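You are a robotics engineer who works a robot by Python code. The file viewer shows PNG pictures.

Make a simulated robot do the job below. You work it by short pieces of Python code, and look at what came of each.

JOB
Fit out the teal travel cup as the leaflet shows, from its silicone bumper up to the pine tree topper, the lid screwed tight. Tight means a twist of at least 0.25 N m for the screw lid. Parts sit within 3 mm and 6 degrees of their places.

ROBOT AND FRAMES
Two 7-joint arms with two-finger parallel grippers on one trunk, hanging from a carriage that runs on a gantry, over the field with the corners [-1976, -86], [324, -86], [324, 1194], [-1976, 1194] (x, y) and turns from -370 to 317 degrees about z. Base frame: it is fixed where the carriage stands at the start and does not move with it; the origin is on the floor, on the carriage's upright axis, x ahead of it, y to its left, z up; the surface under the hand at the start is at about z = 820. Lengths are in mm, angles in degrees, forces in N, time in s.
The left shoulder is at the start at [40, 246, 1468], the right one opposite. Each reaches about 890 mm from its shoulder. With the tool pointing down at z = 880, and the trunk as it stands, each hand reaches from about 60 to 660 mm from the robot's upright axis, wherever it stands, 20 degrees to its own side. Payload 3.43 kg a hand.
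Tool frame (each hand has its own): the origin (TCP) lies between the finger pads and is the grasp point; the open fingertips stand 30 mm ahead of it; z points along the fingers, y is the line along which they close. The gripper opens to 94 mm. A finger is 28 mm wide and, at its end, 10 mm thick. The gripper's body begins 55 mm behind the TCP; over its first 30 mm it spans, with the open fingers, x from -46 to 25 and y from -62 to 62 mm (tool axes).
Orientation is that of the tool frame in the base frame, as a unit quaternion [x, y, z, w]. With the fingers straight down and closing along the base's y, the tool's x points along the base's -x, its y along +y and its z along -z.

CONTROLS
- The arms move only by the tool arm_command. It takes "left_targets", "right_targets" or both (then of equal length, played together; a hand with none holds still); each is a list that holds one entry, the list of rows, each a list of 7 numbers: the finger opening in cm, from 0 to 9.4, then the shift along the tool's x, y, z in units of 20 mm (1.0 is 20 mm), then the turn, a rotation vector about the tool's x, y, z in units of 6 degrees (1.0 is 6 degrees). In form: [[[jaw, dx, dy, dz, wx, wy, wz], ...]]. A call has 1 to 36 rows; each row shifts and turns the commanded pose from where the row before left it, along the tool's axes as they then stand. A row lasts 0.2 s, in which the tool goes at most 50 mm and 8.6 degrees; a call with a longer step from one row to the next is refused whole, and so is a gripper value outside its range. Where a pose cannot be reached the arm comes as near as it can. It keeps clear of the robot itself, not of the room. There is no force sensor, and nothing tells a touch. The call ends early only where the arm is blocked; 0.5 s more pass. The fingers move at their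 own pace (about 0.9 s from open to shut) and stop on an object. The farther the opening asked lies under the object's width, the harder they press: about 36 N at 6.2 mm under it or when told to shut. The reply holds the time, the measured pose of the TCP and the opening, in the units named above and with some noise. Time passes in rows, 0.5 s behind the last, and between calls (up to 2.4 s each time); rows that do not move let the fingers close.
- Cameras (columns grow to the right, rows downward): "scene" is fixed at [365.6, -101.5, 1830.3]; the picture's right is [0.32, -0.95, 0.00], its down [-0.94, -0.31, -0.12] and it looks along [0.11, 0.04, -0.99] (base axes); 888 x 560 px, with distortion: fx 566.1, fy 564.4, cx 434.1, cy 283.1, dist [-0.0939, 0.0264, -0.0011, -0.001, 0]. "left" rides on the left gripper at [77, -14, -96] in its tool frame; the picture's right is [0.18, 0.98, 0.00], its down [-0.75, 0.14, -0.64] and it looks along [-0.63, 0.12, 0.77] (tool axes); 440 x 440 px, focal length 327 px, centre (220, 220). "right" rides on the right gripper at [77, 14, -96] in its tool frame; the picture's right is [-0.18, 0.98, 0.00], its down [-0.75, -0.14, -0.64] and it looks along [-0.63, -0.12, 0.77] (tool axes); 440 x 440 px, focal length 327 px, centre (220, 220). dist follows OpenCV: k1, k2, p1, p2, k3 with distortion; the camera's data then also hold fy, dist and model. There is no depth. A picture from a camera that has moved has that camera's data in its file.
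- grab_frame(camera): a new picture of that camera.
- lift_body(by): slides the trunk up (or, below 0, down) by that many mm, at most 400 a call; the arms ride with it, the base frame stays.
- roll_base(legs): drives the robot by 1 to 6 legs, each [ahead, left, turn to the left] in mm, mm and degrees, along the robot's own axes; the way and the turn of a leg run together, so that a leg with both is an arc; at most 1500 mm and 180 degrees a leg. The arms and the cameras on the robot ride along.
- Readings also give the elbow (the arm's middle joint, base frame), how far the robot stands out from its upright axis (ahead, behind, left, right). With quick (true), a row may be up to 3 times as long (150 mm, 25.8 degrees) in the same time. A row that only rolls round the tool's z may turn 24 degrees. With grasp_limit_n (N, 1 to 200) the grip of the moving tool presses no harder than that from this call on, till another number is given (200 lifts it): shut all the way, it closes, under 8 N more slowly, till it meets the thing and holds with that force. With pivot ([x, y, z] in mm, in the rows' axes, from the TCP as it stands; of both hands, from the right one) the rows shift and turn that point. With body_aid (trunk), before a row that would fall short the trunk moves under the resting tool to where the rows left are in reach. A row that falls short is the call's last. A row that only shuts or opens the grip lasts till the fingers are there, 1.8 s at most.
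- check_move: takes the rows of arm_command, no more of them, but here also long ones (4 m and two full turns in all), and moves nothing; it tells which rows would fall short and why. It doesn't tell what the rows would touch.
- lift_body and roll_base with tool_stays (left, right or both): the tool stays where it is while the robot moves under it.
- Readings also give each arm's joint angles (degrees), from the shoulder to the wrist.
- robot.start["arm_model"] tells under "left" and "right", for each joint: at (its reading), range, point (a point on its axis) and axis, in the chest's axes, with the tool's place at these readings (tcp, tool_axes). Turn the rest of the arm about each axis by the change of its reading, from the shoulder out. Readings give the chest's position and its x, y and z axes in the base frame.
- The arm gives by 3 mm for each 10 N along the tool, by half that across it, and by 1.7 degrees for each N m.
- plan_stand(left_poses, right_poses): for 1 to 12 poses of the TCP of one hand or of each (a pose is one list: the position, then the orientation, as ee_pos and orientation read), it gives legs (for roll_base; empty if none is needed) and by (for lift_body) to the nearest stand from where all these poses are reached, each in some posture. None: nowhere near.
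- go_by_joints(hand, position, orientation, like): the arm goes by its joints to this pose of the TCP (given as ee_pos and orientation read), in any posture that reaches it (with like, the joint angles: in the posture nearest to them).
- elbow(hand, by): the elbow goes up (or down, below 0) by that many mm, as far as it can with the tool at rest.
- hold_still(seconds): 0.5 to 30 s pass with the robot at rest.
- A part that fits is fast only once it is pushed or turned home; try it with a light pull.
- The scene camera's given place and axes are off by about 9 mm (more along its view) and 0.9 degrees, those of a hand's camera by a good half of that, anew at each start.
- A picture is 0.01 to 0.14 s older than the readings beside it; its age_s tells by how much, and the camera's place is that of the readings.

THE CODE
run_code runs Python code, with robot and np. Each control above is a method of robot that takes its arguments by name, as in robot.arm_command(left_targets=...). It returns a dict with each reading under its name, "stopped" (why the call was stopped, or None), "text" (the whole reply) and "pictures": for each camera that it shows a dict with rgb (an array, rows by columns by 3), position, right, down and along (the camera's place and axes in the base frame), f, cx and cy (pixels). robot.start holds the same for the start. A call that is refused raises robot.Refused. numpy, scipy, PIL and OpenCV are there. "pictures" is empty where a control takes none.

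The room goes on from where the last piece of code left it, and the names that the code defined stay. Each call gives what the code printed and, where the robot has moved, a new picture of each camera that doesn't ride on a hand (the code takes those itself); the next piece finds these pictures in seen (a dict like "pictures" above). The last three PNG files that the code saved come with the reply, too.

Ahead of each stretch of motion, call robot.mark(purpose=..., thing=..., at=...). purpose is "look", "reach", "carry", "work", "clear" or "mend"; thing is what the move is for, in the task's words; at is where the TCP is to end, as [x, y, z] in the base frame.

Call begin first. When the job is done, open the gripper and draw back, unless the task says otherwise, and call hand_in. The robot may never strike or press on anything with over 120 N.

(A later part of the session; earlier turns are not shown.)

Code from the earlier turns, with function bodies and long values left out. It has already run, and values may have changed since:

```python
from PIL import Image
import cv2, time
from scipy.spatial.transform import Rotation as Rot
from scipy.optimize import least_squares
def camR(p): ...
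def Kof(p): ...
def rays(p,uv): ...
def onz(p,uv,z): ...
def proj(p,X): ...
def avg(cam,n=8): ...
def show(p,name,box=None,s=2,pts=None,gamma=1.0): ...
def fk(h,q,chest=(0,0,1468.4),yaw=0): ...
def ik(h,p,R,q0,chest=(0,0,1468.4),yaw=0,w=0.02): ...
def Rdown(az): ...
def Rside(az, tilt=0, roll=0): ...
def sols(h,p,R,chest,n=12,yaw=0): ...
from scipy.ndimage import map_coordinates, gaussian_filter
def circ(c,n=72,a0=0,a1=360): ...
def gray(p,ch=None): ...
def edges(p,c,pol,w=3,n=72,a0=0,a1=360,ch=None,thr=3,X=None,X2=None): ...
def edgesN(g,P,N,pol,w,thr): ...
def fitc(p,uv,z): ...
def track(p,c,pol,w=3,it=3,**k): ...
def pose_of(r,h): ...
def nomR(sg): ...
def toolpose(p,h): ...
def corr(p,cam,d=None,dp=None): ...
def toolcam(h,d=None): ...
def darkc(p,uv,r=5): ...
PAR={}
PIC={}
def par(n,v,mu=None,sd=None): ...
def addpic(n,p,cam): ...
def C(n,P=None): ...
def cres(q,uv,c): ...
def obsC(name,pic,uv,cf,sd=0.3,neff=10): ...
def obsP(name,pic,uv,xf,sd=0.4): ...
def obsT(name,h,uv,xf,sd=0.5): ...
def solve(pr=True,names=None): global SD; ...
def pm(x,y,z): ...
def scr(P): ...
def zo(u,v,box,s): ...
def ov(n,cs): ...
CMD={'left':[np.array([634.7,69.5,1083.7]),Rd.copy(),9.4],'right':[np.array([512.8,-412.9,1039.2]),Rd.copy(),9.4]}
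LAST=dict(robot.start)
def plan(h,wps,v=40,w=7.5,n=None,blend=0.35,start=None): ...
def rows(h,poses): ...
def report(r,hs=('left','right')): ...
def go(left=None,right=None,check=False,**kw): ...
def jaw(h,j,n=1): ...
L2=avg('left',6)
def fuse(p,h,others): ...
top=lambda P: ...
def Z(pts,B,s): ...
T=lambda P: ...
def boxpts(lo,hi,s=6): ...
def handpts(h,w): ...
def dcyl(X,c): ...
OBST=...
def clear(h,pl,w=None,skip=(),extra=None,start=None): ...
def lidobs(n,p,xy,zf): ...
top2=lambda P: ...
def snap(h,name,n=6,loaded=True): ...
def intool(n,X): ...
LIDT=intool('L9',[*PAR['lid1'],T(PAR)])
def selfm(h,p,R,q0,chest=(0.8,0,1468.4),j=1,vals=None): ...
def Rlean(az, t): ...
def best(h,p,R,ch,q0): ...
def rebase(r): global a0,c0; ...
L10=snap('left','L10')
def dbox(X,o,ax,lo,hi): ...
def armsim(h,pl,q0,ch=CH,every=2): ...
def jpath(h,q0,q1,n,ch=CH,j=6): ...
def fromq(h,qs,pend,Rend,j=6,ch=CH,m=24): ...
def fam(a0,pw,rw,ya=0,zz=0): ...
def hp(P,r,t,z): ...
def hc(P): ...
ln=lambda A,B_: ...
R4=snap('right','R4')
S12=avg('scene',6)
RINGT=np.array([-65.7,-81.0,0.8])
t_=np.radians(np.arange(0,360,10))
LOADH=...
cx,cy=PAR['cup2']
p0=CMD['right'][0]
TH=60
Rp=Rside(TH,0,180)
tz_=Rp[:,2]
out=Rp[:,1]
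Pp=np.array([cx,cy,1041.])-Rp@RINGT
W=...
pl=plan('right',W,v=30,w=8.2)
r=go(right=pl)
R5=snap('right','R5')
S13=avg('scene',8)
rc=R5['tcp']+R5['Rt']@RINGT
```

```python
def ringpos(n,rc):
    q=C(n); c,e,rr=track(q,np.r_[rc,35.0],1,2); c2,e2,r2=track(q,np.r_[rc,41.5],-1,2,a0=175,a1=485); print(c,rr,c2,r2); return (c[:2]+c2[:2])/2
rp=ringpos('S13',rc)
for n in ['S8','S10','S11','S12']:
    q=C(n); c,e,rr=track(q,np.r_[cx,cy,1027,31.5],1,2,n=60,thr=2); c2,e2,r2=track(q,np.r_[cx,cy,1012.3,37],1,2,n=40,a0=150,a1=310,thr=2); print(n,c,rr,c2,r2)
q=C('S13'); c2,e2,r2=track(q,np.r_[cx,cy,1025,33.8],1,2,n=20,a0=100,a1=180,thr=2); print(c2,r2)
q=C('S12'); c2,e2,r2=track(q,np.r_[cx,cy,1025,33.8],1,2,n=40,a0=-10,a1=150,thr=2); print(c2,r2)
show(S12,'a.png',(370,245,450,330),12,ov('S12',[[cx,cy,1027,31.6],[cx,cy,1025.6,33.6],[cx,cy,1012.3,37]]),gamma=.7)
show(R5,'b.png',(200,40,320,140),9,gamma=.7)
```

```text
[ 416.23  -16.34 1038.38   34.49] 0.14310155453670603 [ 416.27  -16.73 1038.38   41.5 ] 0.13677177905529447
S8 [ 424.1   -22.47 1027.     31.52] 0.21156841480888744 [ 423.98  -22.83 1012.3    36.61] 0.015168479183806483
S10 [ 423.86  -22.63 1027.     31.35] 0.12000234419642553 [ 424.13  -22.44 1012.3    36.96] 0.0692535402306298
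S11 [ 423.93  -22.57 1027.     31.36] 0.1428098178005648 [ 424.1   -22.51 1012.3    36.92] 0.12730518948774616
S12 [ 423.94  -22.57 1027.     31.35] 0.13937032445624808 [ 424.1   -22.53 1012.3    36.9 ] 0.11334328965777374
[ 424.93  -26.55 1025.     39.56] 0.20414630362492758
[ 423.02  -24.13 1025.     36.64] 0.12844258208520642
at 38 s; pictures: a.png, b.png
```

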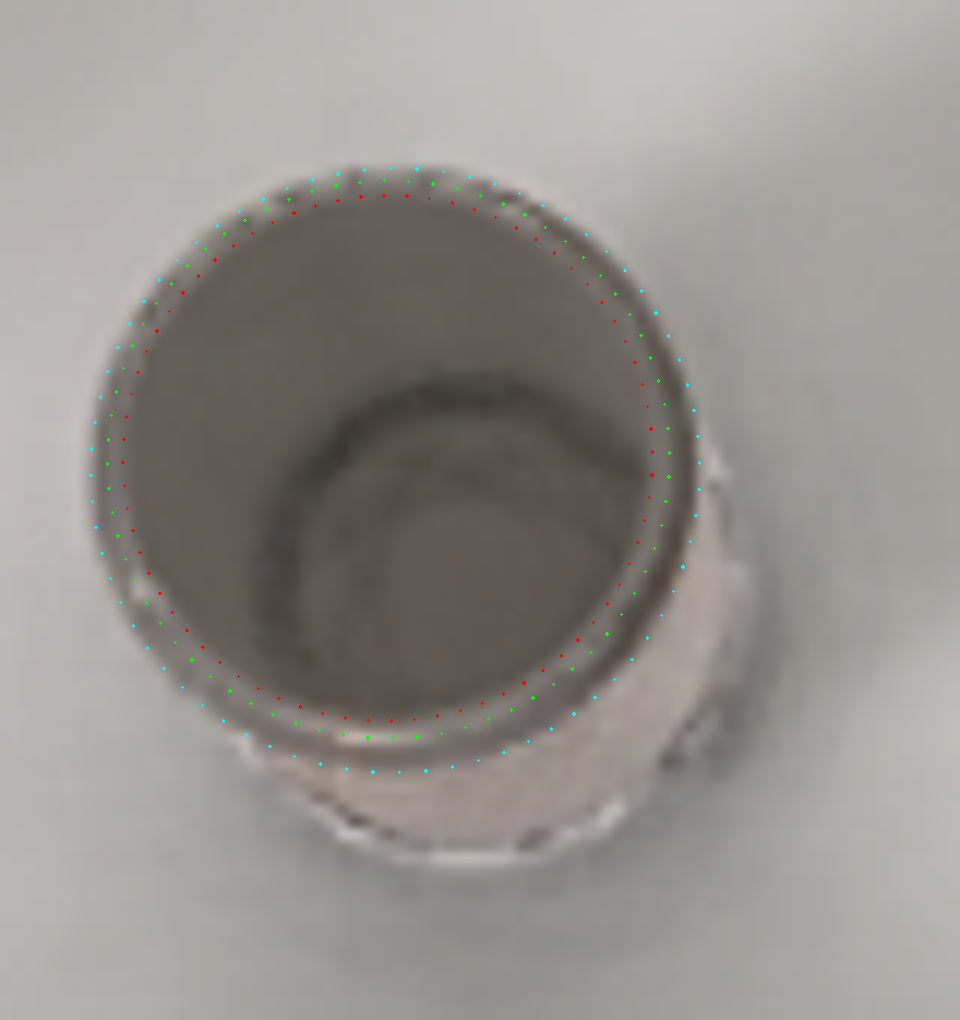

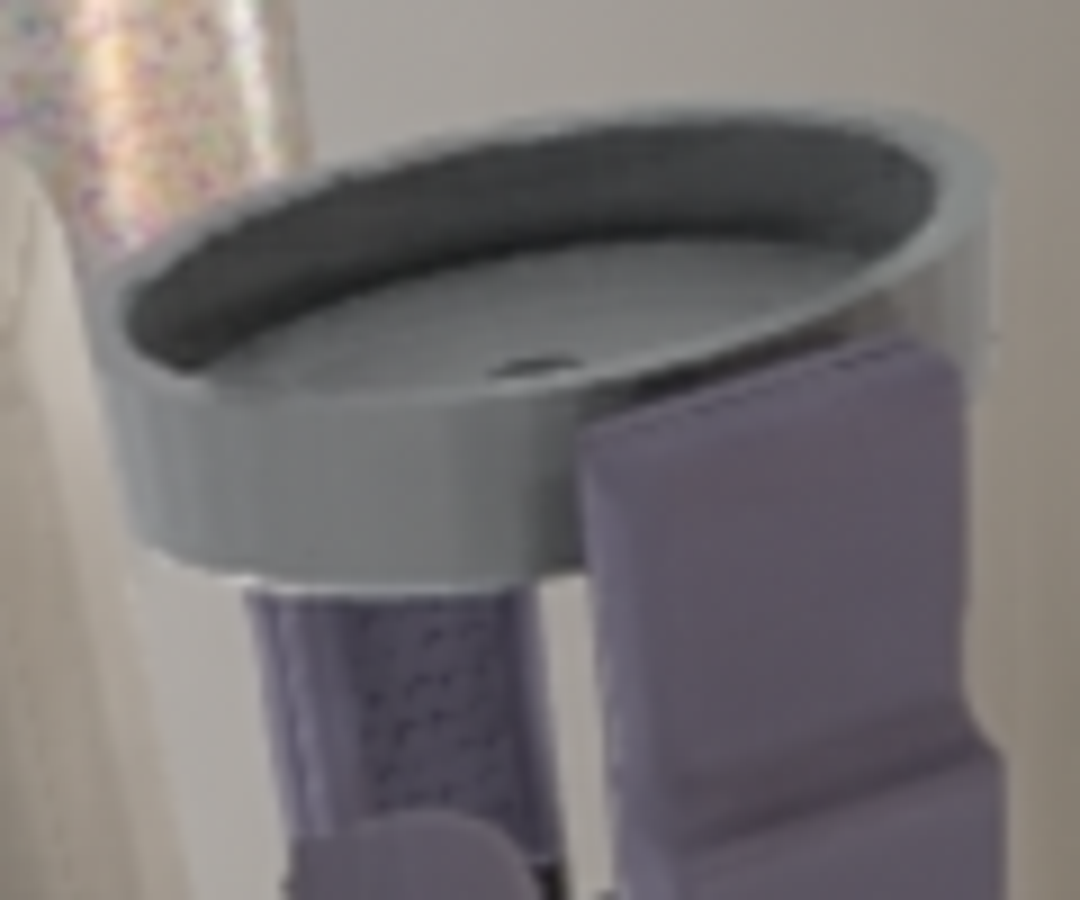

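```python
CUP=np.array([424.0,-22.55])
d=CUP-rp; print(d)
r=go(right=plan('right',[(CMD['right'][0]+[d[0]-0.2,d[1]+0.1,-2.5],)],v=6))
R6=snap('right','R6'); S14=avg('scene',8); addpic('S14',S14,'scene')
rc=R6['tcp']+R6['Rt']@RINGT; print('ring',rc); rp=ringpos('S14',rc); print(CUP-rp)
show(S14,'b.png',(355,240,455,340),10,ov('S14',[[*CUP,1027,31.5]]))
```

```text
[ 7.75 -6.02]
right p [352.7  16.1 970.1] err [-1.48  0.95 -2.7 ] rot err [-0.05  0.25  0.2 ] w 17.5 q [-15.3, 14.2, -11.7, 84.6, -49.2, 23.3, -10.3] elb [-15.8, -252.7, 1140.1]
t 39.6 stopped None chest [-0.1, 68.8, 1466.9]
R6 tcp [352.54  16.63 969.53] minus cmd [-1.64  1.48 -3.27]
ring [ 423.34  -22.96 1035.09]
[ 423.55  -22.82 1035.09   34.3 ] 0.1254393721035676 [ 423.55  -22.72 1035.09   41.53] 0.12455323833540177
[0.45 0.22]
at 40 s; pictures: scene, b.png
```

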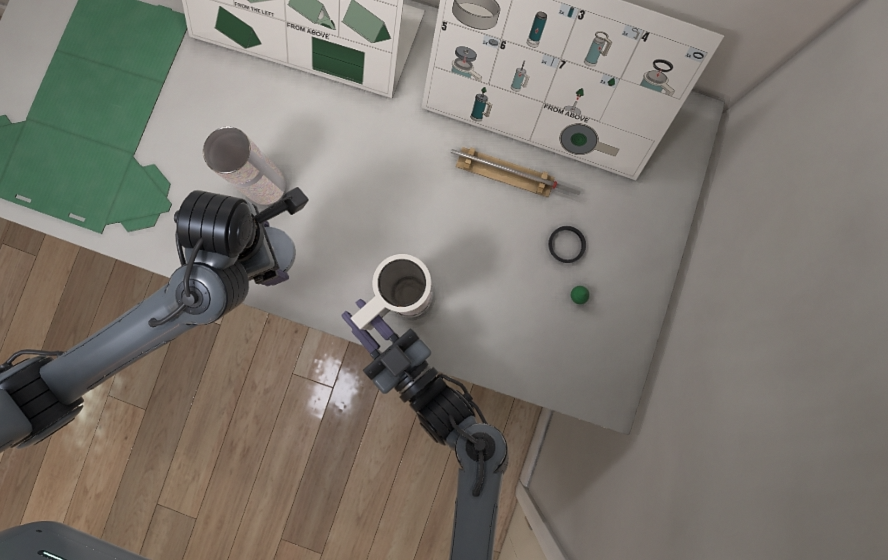

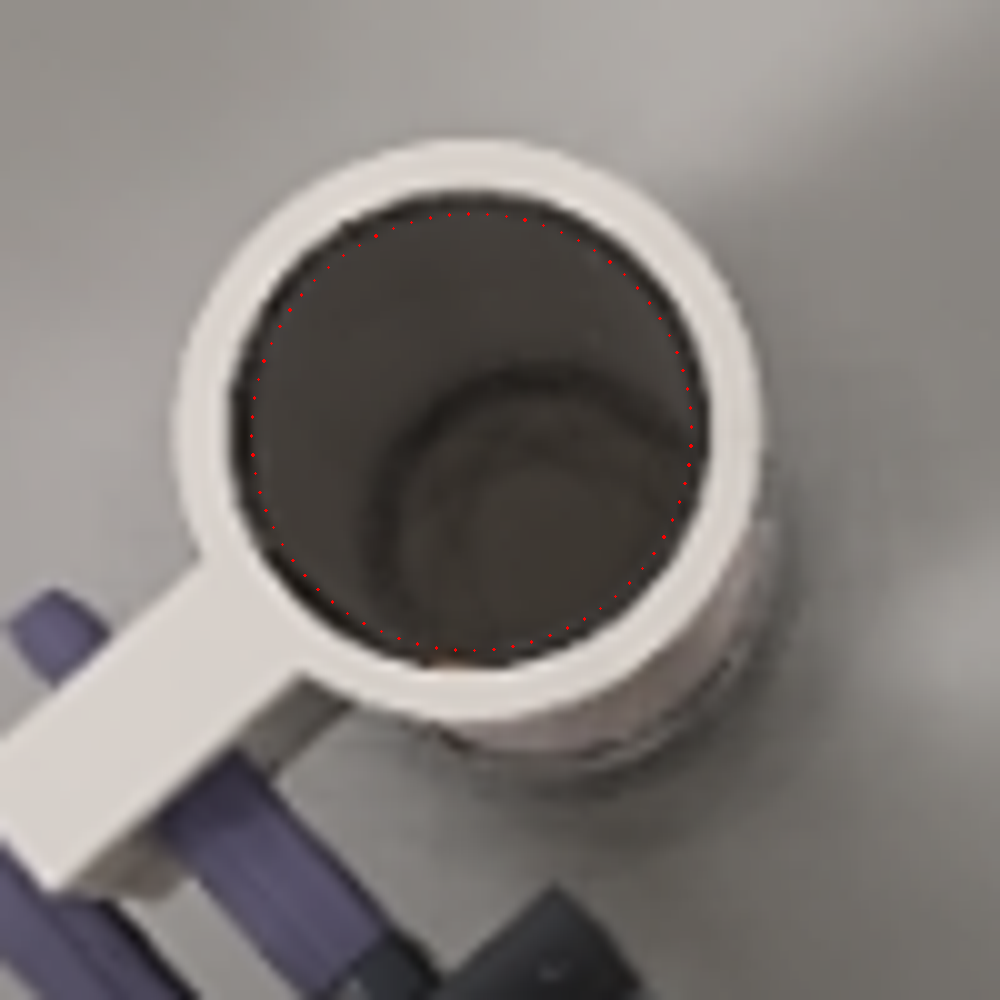

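```python
robot.mark(purpose='work',thing='handle onto the cup',at=[353,17,951])
p=CMD['right'][0]+[0.4,0.2,0]
r=go(right=plan('right',[(p+[0,0,-3],),(p+[0,0,-21],)],v=5))
R7=snap('right','R7'); S15=avg('scene',8); addpic('S15',S15,'scene')
rc=R7['tcp']+R7['Rt']@RINGT; print('ring',rc,'normal',(R7['Rt']@[-1,0,0]).round(4).tolist()); rp=ringpos('S15',rc); print(CUP-rp)
show(S15,'b.png',(355,240,455,340),10,ov('S15',[[*CUP,1027,31.5]]),gamma=.8); show(R7,'a.png',None,2)
```

```text
right p [352.3  18.4 954.6] err [-2.28  3.05  2.8 ] rot err [-0.15 -0.55 -0.02] w 17.5 q [-13.4, 14.2, -13.4, 79.8, -49.0, 26.0, -13.1] elb [-7.8, -252.0, 1136.7]
t 40.9 stopped None chest [0.0, 68.6, 1467.2]
R7 tcp [352.39  17.49 953.48] minus cmd [-2.19  2.14  1.68]
ring [ 422.2   -22.13 1020.08] normal [-0.0112, 0.0028, 0.9999]
[ 423.13  -22.06 1020.08   34.73] 0.15985871434980226 [ 423.06  -22.26 1020.08   41.59] 0.1475455823490215
[ 0.91 -0.39]
at 41 s; pictures: scene, b.png, a.png
```

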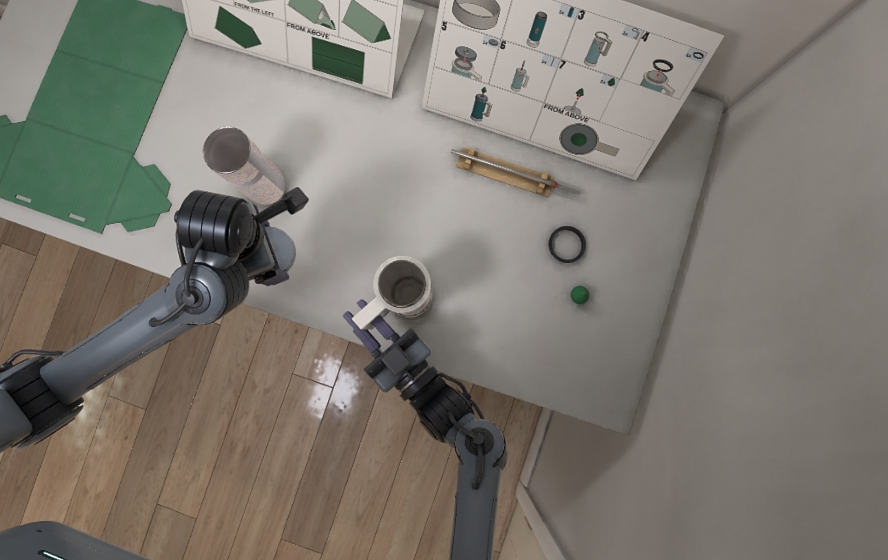

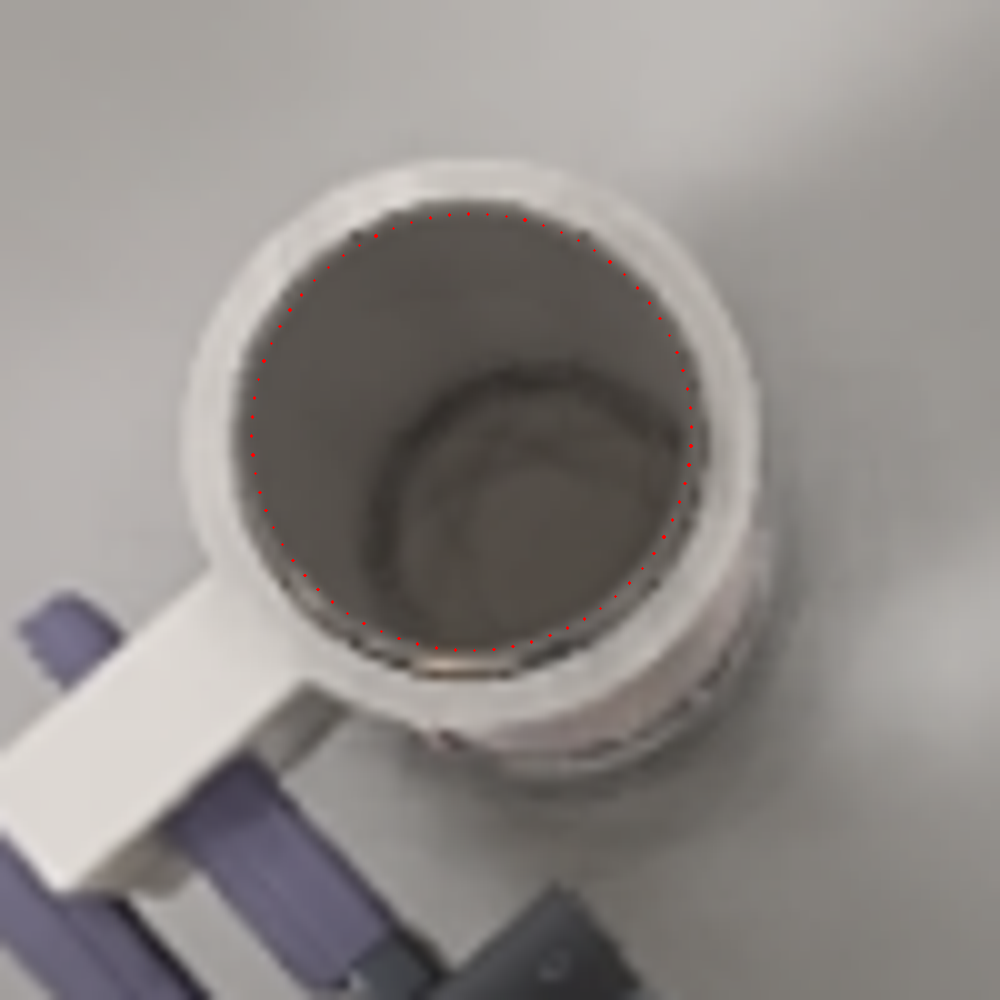

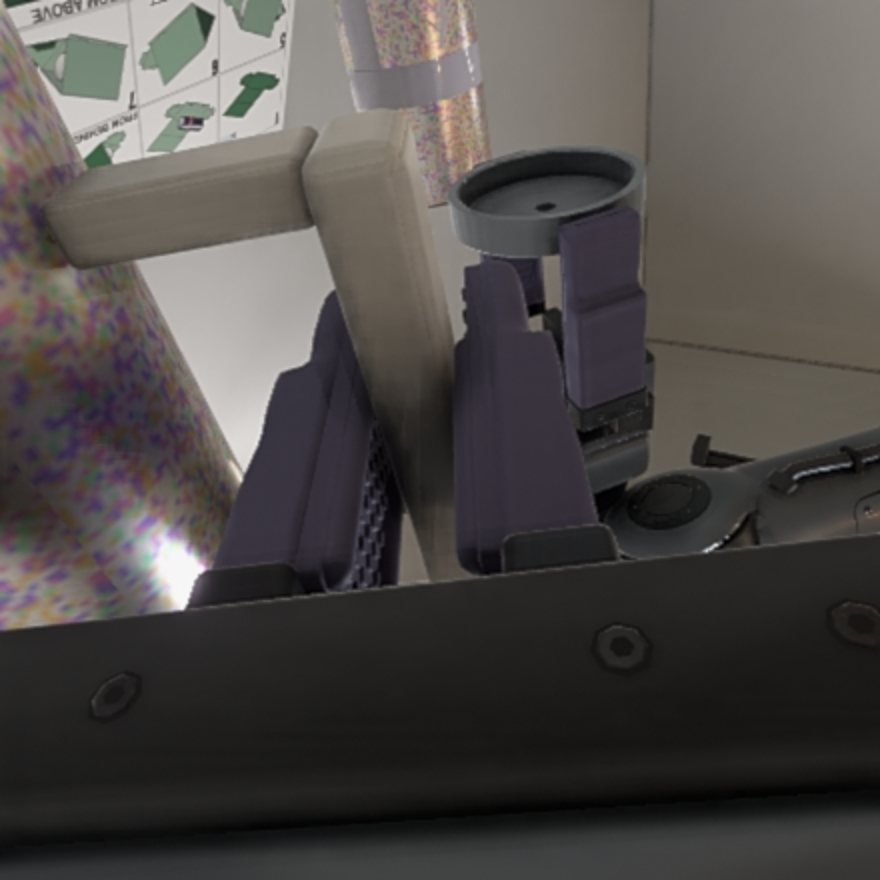

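```python
robot.mark(purpose='work',thing='light pull on the handle',at=[353,17,960])
r=go(right=plan('right',[(p+[0,0,-9.5],)],v=6))
R8=snap('right','R8'); S16=avg('scene',8); addpic('S16',S16,'scene')
rc=R8['tcp']+R8['Rt']@RINGT; print('ring',rc,'normal',(R8['Rt']@[-1,0,0]).round(4).tolist())
def flow(A,B,box):
    a=gray(A)[box[1]:box[3],box[0]:box[2]].astype(np.float32); b=gray(B)[box[1]:box[3],box[0]:box[2]].astype(np.float32)
    a-=gaussian_filter(a,4); b-=gaussian_filter(b,4)
    return cv2.phaseCorrelate(a,b,cv2.createHanningWindow(a.shape[::-1],cv2.CV_32F))
print(flow(R7,R8,(0,140,70,240)),flow(R7,R8,(0,215,80,300)))
Image.fromarray(np.hstack([R7['rgb'][:320,:160],R8['rgb'][:320,:160]]).astype(np.uint8)).resize((1280,1280),Image.BICUBIC).save('a.png')
```

```text
right p [351.   17.3 961.7] err [-3.58  1.95 -1.6 ] rot err [-0.01  0.18  0.16] w 17.5 q [-14.5, 14.2, -12.5, 82.5, -49.0, 24.4, -11.2] elb [-10.8, -254.2, 1138.2]
t 42.0 stopped None chest [-0.1, 68.7, 1466.9]
R8 tcp [352.03  17.55 961.17] minus cmd [-2.56  2.21 -2.13]
ring [ 422.83  -21.99 1026.76] normal [0.0024, 0.0016, 1.0]
((2.4846912700466106, -0.7072006347715032), 0.029688560697767468) ((-15.57923391676529, -17.75692505264705), 0.48561458614137437)
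at 42 s; pictures: scene, a.png
```

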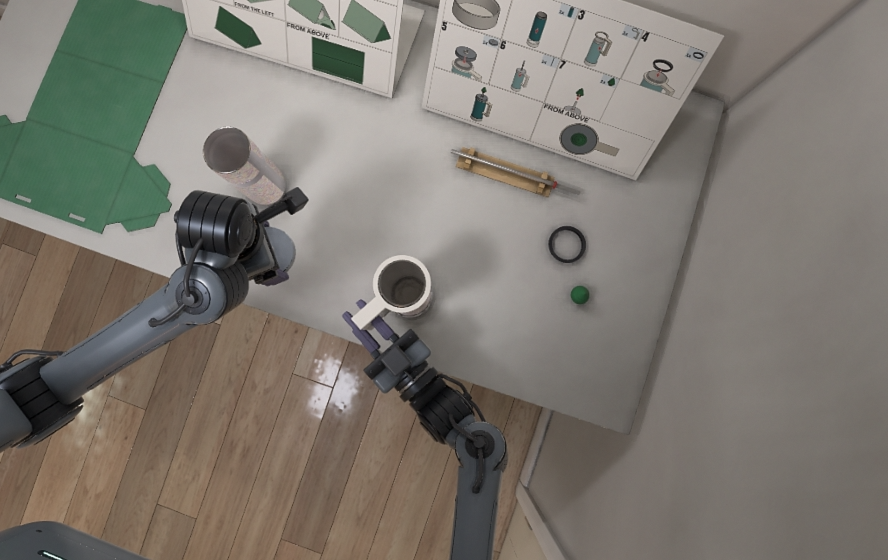

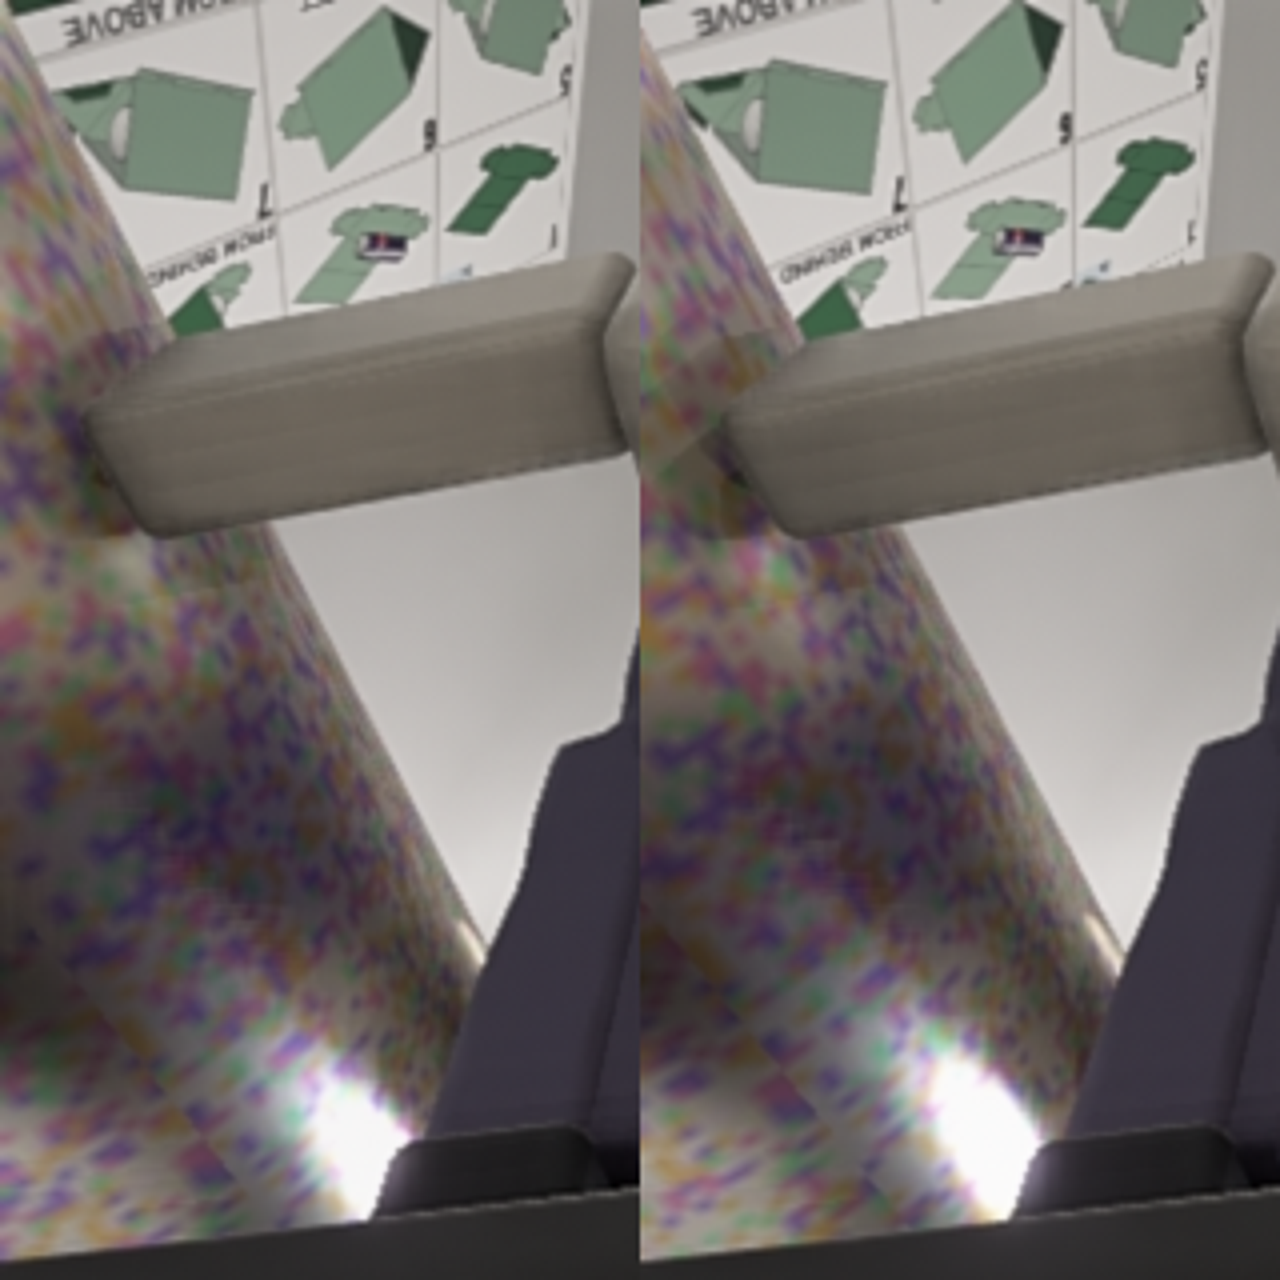

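```python
def rz(n,uv,cxy,z0,r0):
    q=C(n); s=least_squares(lambda x:cres(q,uv,[*cxy,x[0],x[1]]),[z0,r0],loss='soft_l1',f_scale=.3); return s.x,np.abs(s.fun).mean()
B=(90,150)
for nm,pts,z0,r0,pol in [('paint',[(625,125),(400,155),(850,157),(200,255),(1050,255)],1012,37,1),('b2',[(625,177),(400,212),(850,212),(240,300),(1010,300)],1014,35,0),('b3',[(625,258),(400,292),(850,293),(200,400),(1050,415)],1019,33.5,-1),('b4',[(625,338),(400,368),(850,370),(220,455),(1020,465)],1025.6,33.5,1)]:
    x,e_=rz('L7',Z(pts,B,5),PAR['cup2'],z0,r0)
    for it in range(2):
        e=edges(C('L7'),[*PAR['cup2'],*x],pol,1.5,n=60,a0=125,a1=255,thr=.7); x,e_=rz('L7',e,PAR['cup2'],*x)
    print(nm,x,e_,len(e))
show(PIC['L7'][0],'a.png',(90,160,230,300),9,gamma=.45)
show(L2,'b.png',(110,100,230,220),10,gamma=.55)
show(R4,'c.png',(10,250,130,325),10,gamma=.8)
```

```text
paint [1012.32   37.05] 0.14013751407218955 60
b2 [1012.44   33.82] 0.09164969136060354 60
b3 [1017.5    32.26] 0.5090057669796794 48
b4 [1022.62   31.43] 0.6031995760751415 43
at 42 s; pictures: a.png, b.png, c.png
```

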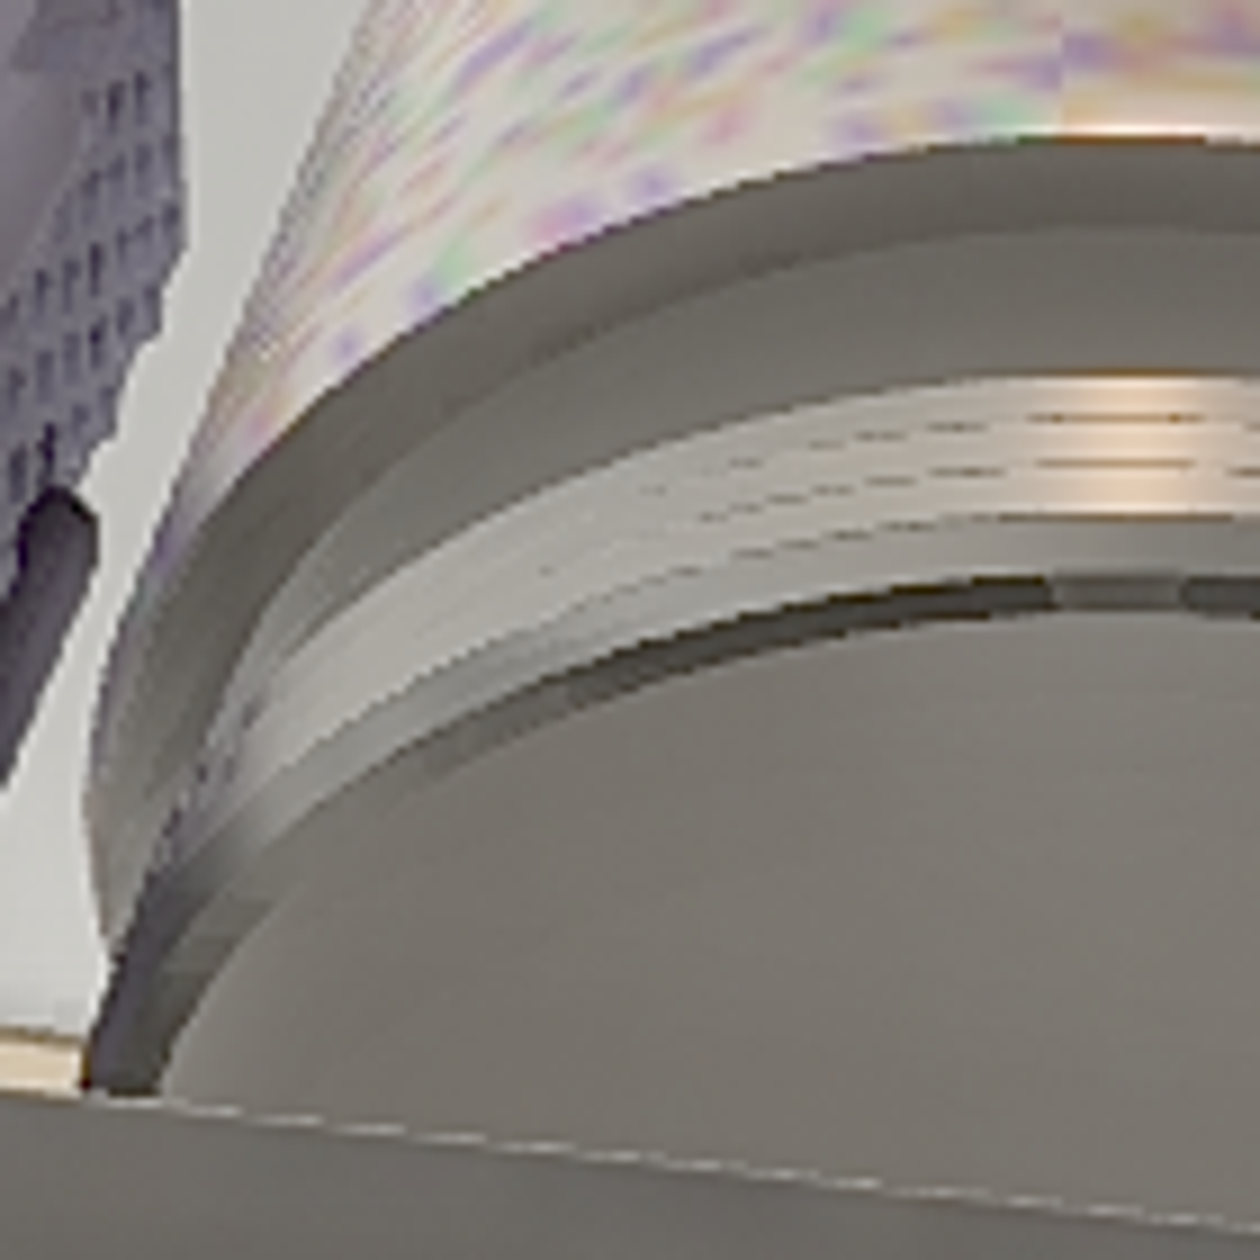

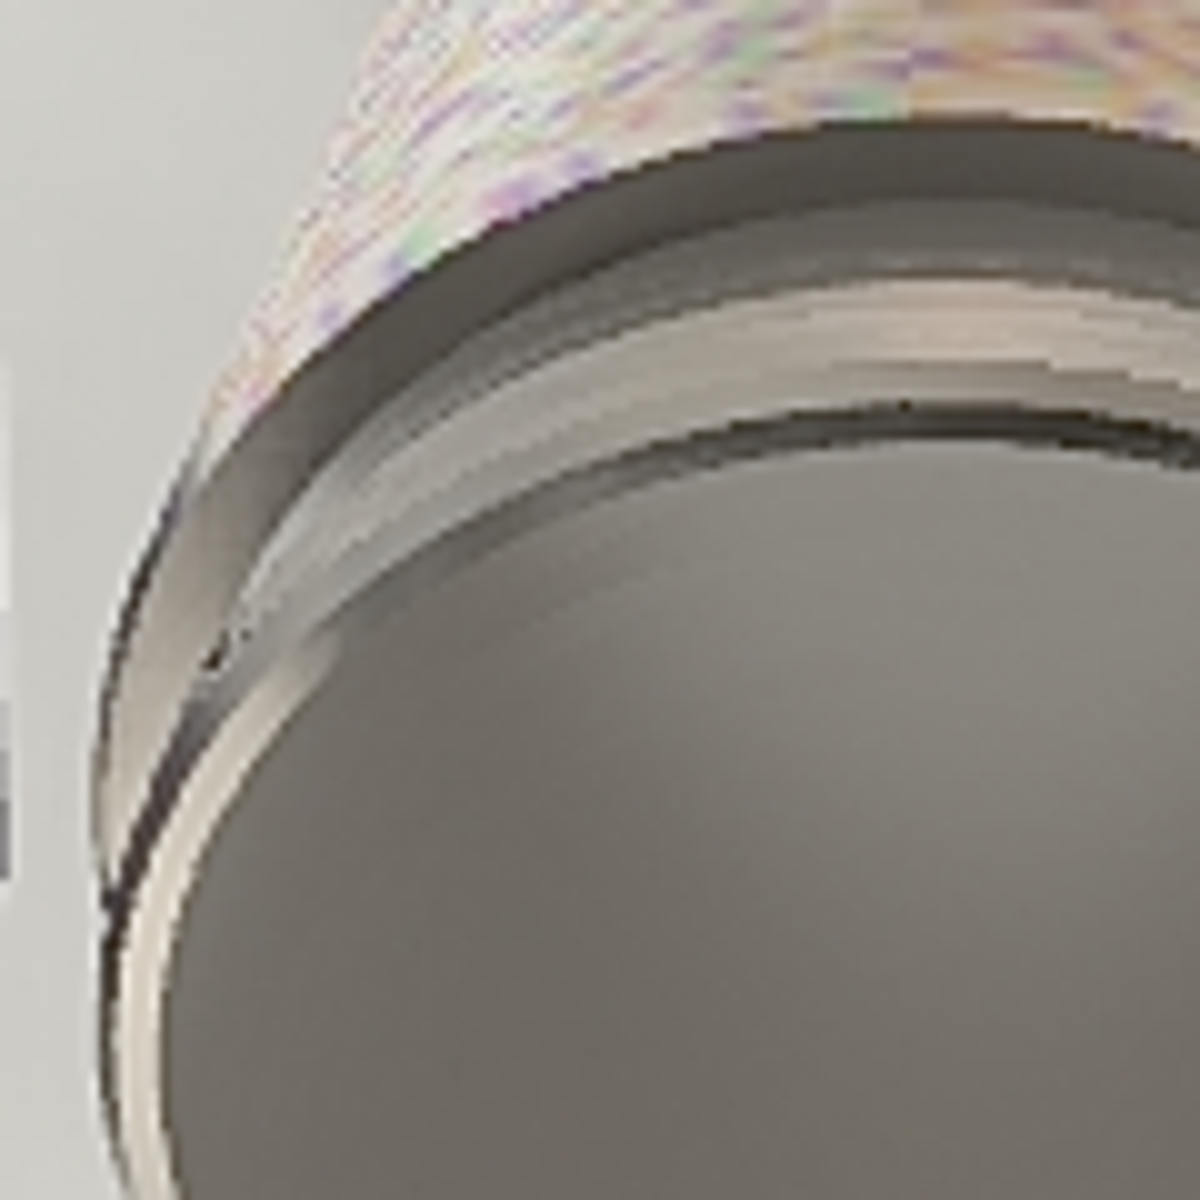

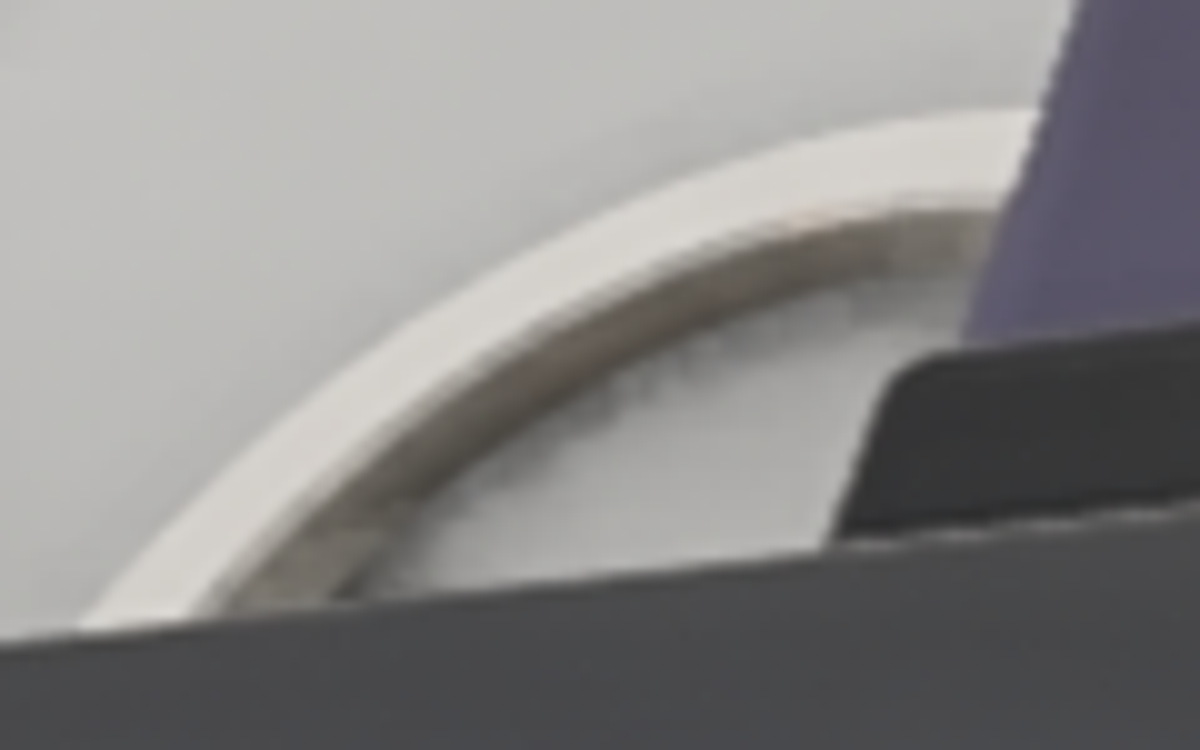

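```python
B=(10,250); rxy=np.array([401.2,-196.7])
for nm,pts,z0,r0 in [('outer',[(85,622),(250,445),(500,275),(750,153),(900,116),(1030,108)],825,41.5),('inner top',[(195,615),(400,420),(600,290),(800,215),(980,200)],825,35),('inner bottom',[(335,595),(450,480),(600,380),(780,295),(950,265)],820,34.5)]:
    uv=Z(pts,B,10); q=C('R4')
    s=least_squares(lambda x:cres(q,uv,[*rxy,x[0],r0]),[z0]); print(nm,s.x,np.abs(s.fun).mean(),rz('R4',uv,rxy,z0,r0))
# lid seen from below in R5
q=C('R5'); B=(200,40); lb=L10['tcp']+L10['Rt']@LIDT; print(lb)
uo=Z([(100,285),(250,185),(500,122),(750,100),(900,110),(995,170)],B,9)
ui=Z([(125,315),(200,245),(400,168),(600,128),(800,118),(935,175),(870,270),(700,345),(480,392),(280,398),(170,368)],B,9)
uc=Z([(215,365),(350,300),(500,258),(700,235),(860,252)],B,9)
s=least_squares(lambda x:np.r_[cres(q,uo,[x[0],x[1],x[2],38.6]),cres(q,ui,[x[0],x[1],x[2],x[3]]),cres(q,uc,[x[0],x[1],x[4],x[3]]),(x[:3]-lb)/1.5],[*lb,34.5,lb[2]+11]); print(s.x,np.abs(s.fun).mean())
# texture shift of the cup relative to the hand: R6, R7, R8
for n in ['R6','R7','R8']: print(n,PIC[n][0]['tcp'],(PIC[n][0]['tcp']+PIC[n][0]['Rt']@RINGT))
```

```text
outer [824.34] 0.3166630945226065 (array([825.42,  40.33]), np.float64(0.2482439233871632))
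inner top [824.12] 0.37426882526718447 (array([826.51,  32.32]), np.float64(0.22553240738279343))
inner bottom [818.6] 0.33507020342098287 (array([820.12,  32.8 ]), np.float64(0.22957119737873466))
[406.89 188.33 977.19]
[405.87 188.25 977.25  34.26 987.79] 0.3270486811601906
R6 [352.54  16.63 969.53] [ 423.34  -22.96 1035.09]
R7 [352.39  17.49 953.48] [ 422.2   -22.13 1020.08]
R8 [352.03  17.55 961.17] [ 422.83  -21.99 1026.76]
at 42 s; pictures: none, as the robot has not moved
```

```python
def unwrap(n,cxy,th,zs,r=37.05):
    q=C(n); TH_,ZZ=np.meshgrid(np.radians(th),zs); X=np.c_[cxy[0]+r*np.cos(TH_.ravel()),cxy[1]+r*np.sin(TH_.ravel()),ZZ.ravel()]
    uv=proj(q,X); im=np.stack([map_coordinates(q['rgb'][:,:,k],[uv[:,1],uv[:,0]],order=1,cval=0) for k in range(3)],1)
    return im.reshape(len(zs),len(th),3)
th=np.arange(140,240,0.4); zs=np.arange(1015,930,-0.25)
UL=unwrap('L7',PAR['cup2'],th,zs); U7=unwrap('R7',CUP,th,zs); U8=unwrap('R8',CUP,th,zs); U6=unwrap('R6',CUP,th,zs)
Image.fromarray(np.clip(np.hstack([UL,U7*1.3,U8*1.3]),0,255).astype(np.uint8)).resize((1500,680)).save('a.png')
def feat(U):
    f=np.stack([U[...,0]-U[...,1],U[...,2]-U[...,1]],-1)/(U.sum(-1,keepdims=True)+20)
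    return (gaussian_filter(f,(2,2,0))-gaussian_filter(f,(14,14,0))).astype(np.float32)
def match(A,Bm,t0,t1,z0,z1):
    i0,i1=np.searchsorted(-zs,[-z1,-z0]); j0,j1=np.searchsorted(th,[t0,t1]); a=feat(A); b=feat(Bm)[i0:i1,j0:j1]
    m=sum(cv2.matchTemplate(np.ascontiguousarray(a[...,k]),np.ascontiguousarray(b[...,k]),cv2.TM_CCOEFF_NORMED) for k in range(2))/2
    i,j=np.unravel_index(m.argmax(),m.shape); return round((j-j0)*.4,1),-(i-i0)*.25,round(float(m.max()),2)
for nm,U in [('R6',U6),('R7',U7),('R8',U8)]:
    print(nm,[match(UL,U,*b) for b in [(175,205,965,990),(165,195,955,980),(185,210,975,1000)]])
```

```text
R6 [(np.float64(-0.8), np.float64(-4.25), 0.68), (np.float64(-0.8), np.float64(-4.25), 0.79), (np.float64(-0.8), np.float64(-4.25), 0.53)]
R7 [(np.float64(0.4), np.float64(-6.5), 0.29), (np.float64(0.4), np.float64(-6.25), 0.63), (np.float64(26.4), np.float64(-29.75), 0.24)]
R8 [(np.float64(0.0), np.float64(-4.75), 0.48), (np.float64(0.0), np.float64(-4.5), 0.75), (np.float64(-0.4), np.float64(-4.75), 0.27)]
at 42 s; pictures: a.png
```

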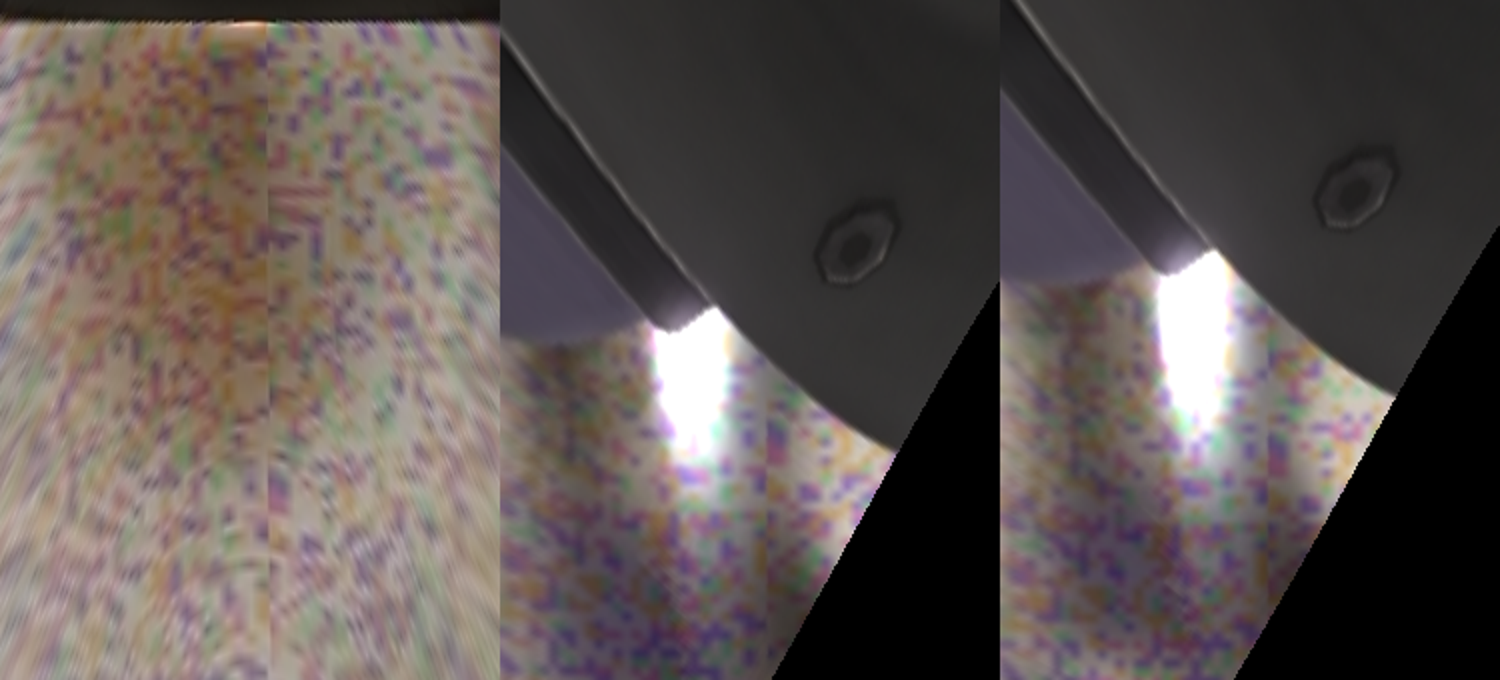

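```python
robot.mark(purpose='work',thing='press the handle home again',at=[353,17,951])
p2=p+[0.6,-0.3,0]; z0=p[2]
def at(z): return np.r_[p2[:2],z]
Rpz=lambda a:Rp@Rot.from_euler('z',a,degrees=True).as_matrix()
pl=[(at(z),Rpz(a),0.0) for z,a in [(967,0),(973,0),(974,0),(970,0),(964,0),(958.5,0),(954.5,0.2),(952,1.1),(950,2.0),(949.5,2.2)]]
r=go(right=pl)
R9=snap('right','R9'); S17=avg('scene',8); addpic('S17',S17,'scene')
rc=R9['tcp']+R9['Rt']@RINGT; print('ring',rc,'normal',(R9['Rt']@[-1,0,0]).round(4).tolist()); rp=ringpos('S17',rc); print(CUP-rp)
U9=unwrap('R9',CUP,th,zs); print([match(U,U9,165,195,940,968) for U in (U6,U7,U8)])
print(flow(R7,R9,(0,215,80,300)),flow(R7,R9,(100,50,220,170)))
show(S17,'b.png',(355,240,455,340),10,ov('S17',[[*CUP,1027,31.5]]),gamma=.8); show(R9,'a.png',None,2)
```

```text
right p [353.2  16.6 954. ] err [-1.98  1.55  4.5 ] rot err [-0.84 -1.38  0.09] w 17.6 q [-13.3, 14.3, -13.3, 79.9, -49.0, 25.8, -11.7] elb [-8.9, -252.1, 1138.8]
t 44.1 stopped None chest [-0.2, 68.7, 1467.3]
R9 tcp [353.1   15.9  953.94] minus cmd [-2.09  0.86  4.44]
ring [ 424.26  -24.15 1018.83] normal [0.008, -0.0062, 0.9999]
[ 424.17  -23.04 1018.83   34.95] 0.1531357919541989 [ 424.24  -23.71 1018.83   41.5 ] 0.14506110697978158
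[-0.2   0.82]
[(np.float64(0.0), np.float64(-1.25), 0.92), (np.float64(-1.6), np.float64(0.5), 0.98), (np.float64(-1.2), np.float64(-1.0), 0.97)]
((3.006487157013602, -0.5727730064150123), 1.0861849970287747) ((-1.1657639132274227, 1.0259838319753811), 0.9768189880583021)
at 44 s; pictures: scene, b.png, a.png
```

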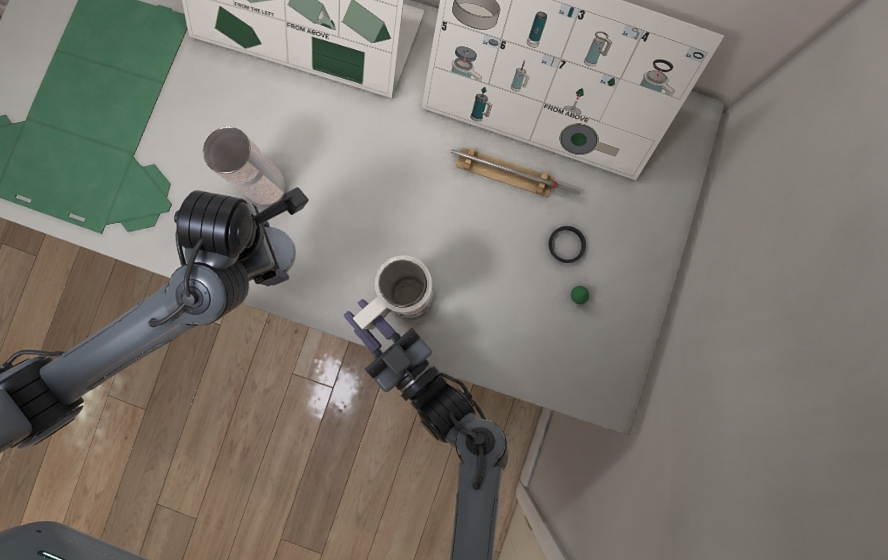

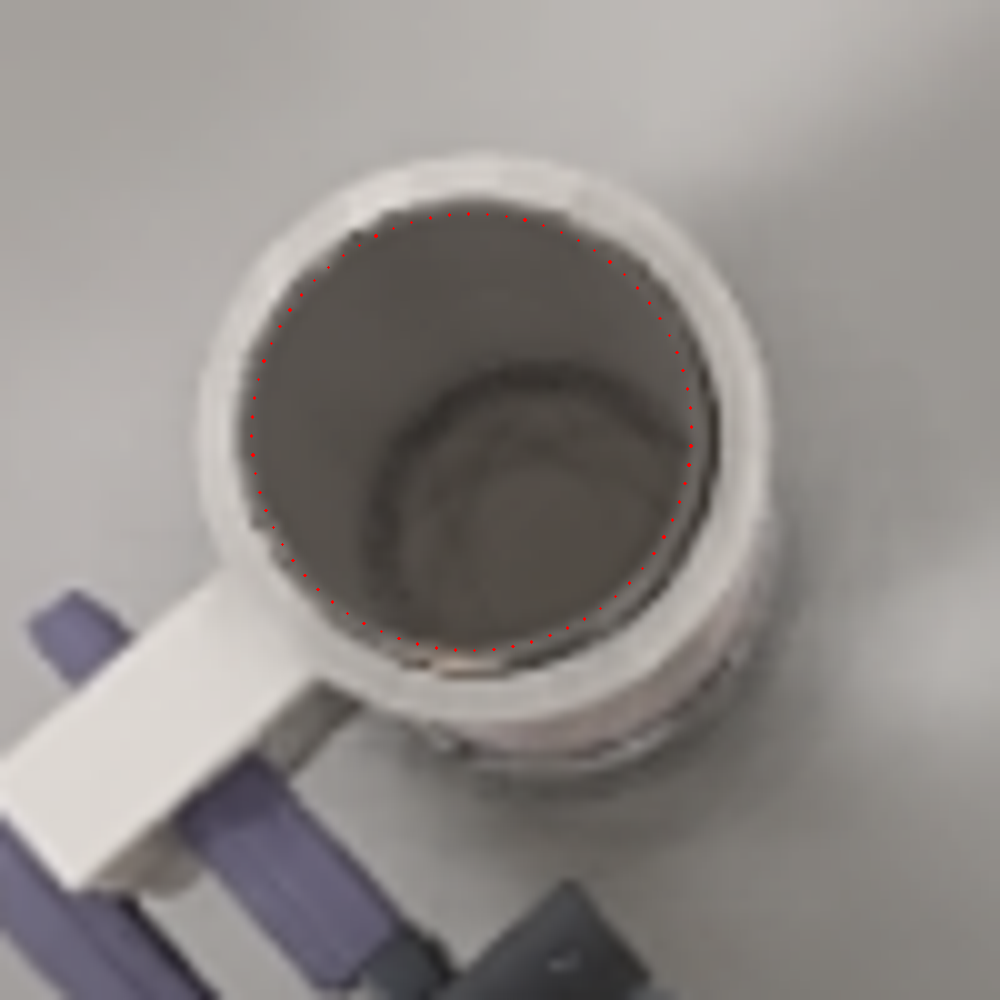

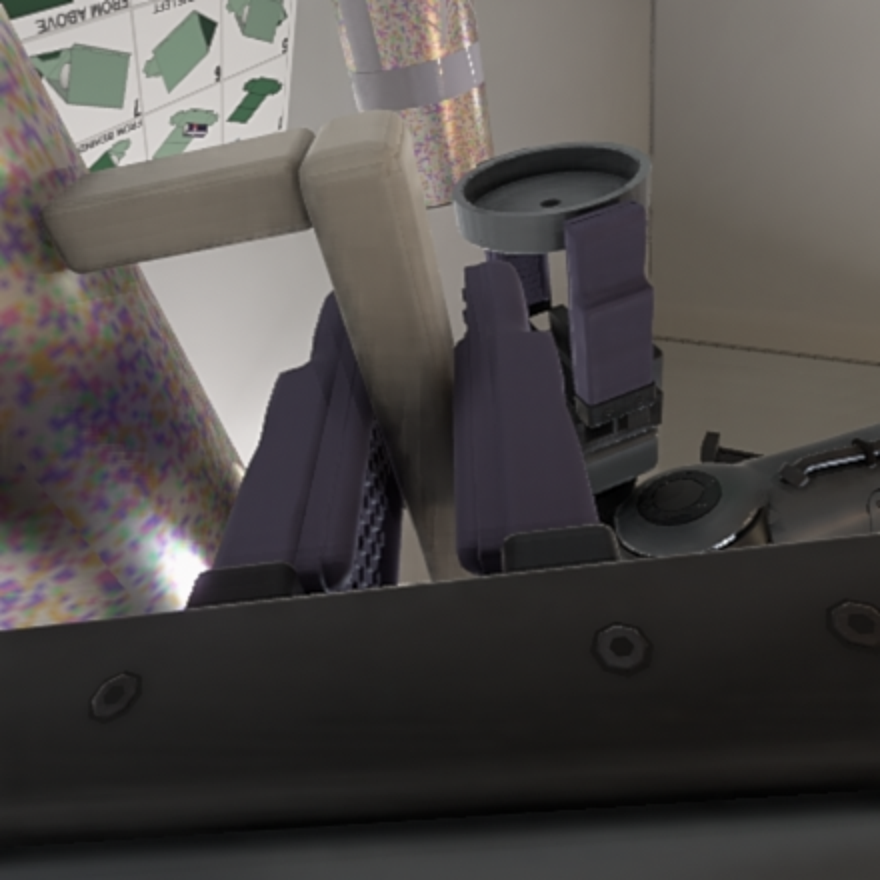

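```python
robot.mark(purpose='work',thing='light pull on the handle',at=[353,17,957])
r=go(right=[(at(z),Rpz(a),0.0) for z,a in [(953,1.1),(956.5,0),(959.8,0)]])
R10=snap('right','R10'); S18=avg('scene',8); addpic('S18',S18,'scene')
rc=R10['tcp']+R10['Rt']@RINGT; print('ring',rc,'normal',(R10['Rt']@[-1,0,0]).round(4).tolist()); rp=ringpos('S18',rc); print(CUP-rp)
U10=unwrap('R10',CUP,th,zs); print([match(U,U10,165,195,940,968) for U in (U6,U7,U8,U9)])
print(flow(R9,R10,(0,215,80,300)),flow(R7,R10,(0,215,80,300)),flow(R9,R10,(100,50,220,170)))
show(S18,'b.png',(355,240,455,340),10,ov('S18',[[*CUP,1027,31.5]]),gamma=.8)
```

```text
right p [353.6  15.2 956.8] err [-1.58  0.15 -3.  ] rot err [-0.04  0.07  0.05] w 17.2 q [-13.8, 14.5, -13.1, 81.1, -48.8, 25.4, -11.7] elb [-12.3, -253.6, 1141.2]
t 45.1 stopped None chest [-0.1, 68.8, 1466.9]
R10 tcp [353.48  15.01 956.35] minus cmd [-1.7  -0.03 -3.45]
ring [ 424.    -24.73 1022.12] normal [-0.0007, 0.0006, 1.0]
[ 423.97  -23.61 1022.12   34.79] 0.151871913678022 [ 423.96  -24.16 1022.12   41.5 ] 0.1438392670356734
[0.04 1.33]
[(np.float64(-1.6), np.float64(0.0), 0.94), (np.float64(-3.2), np.float64(1.75), 0.94), (np.float64(-2.4), np.float64(0.25), 0.97), (np.float64(-1.6), np.float64(1.25), 0.98)]
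((-5.72948527417104, -8.657964505124262), 0.9589028729332818) ((-2.756414285022487, -9.232223193174953), 0.9858612701627943) ((0.8967965080510254, -0.36685398769007804), 1.0160852805773417)
at 45 s; pictures: scene, b.png
```

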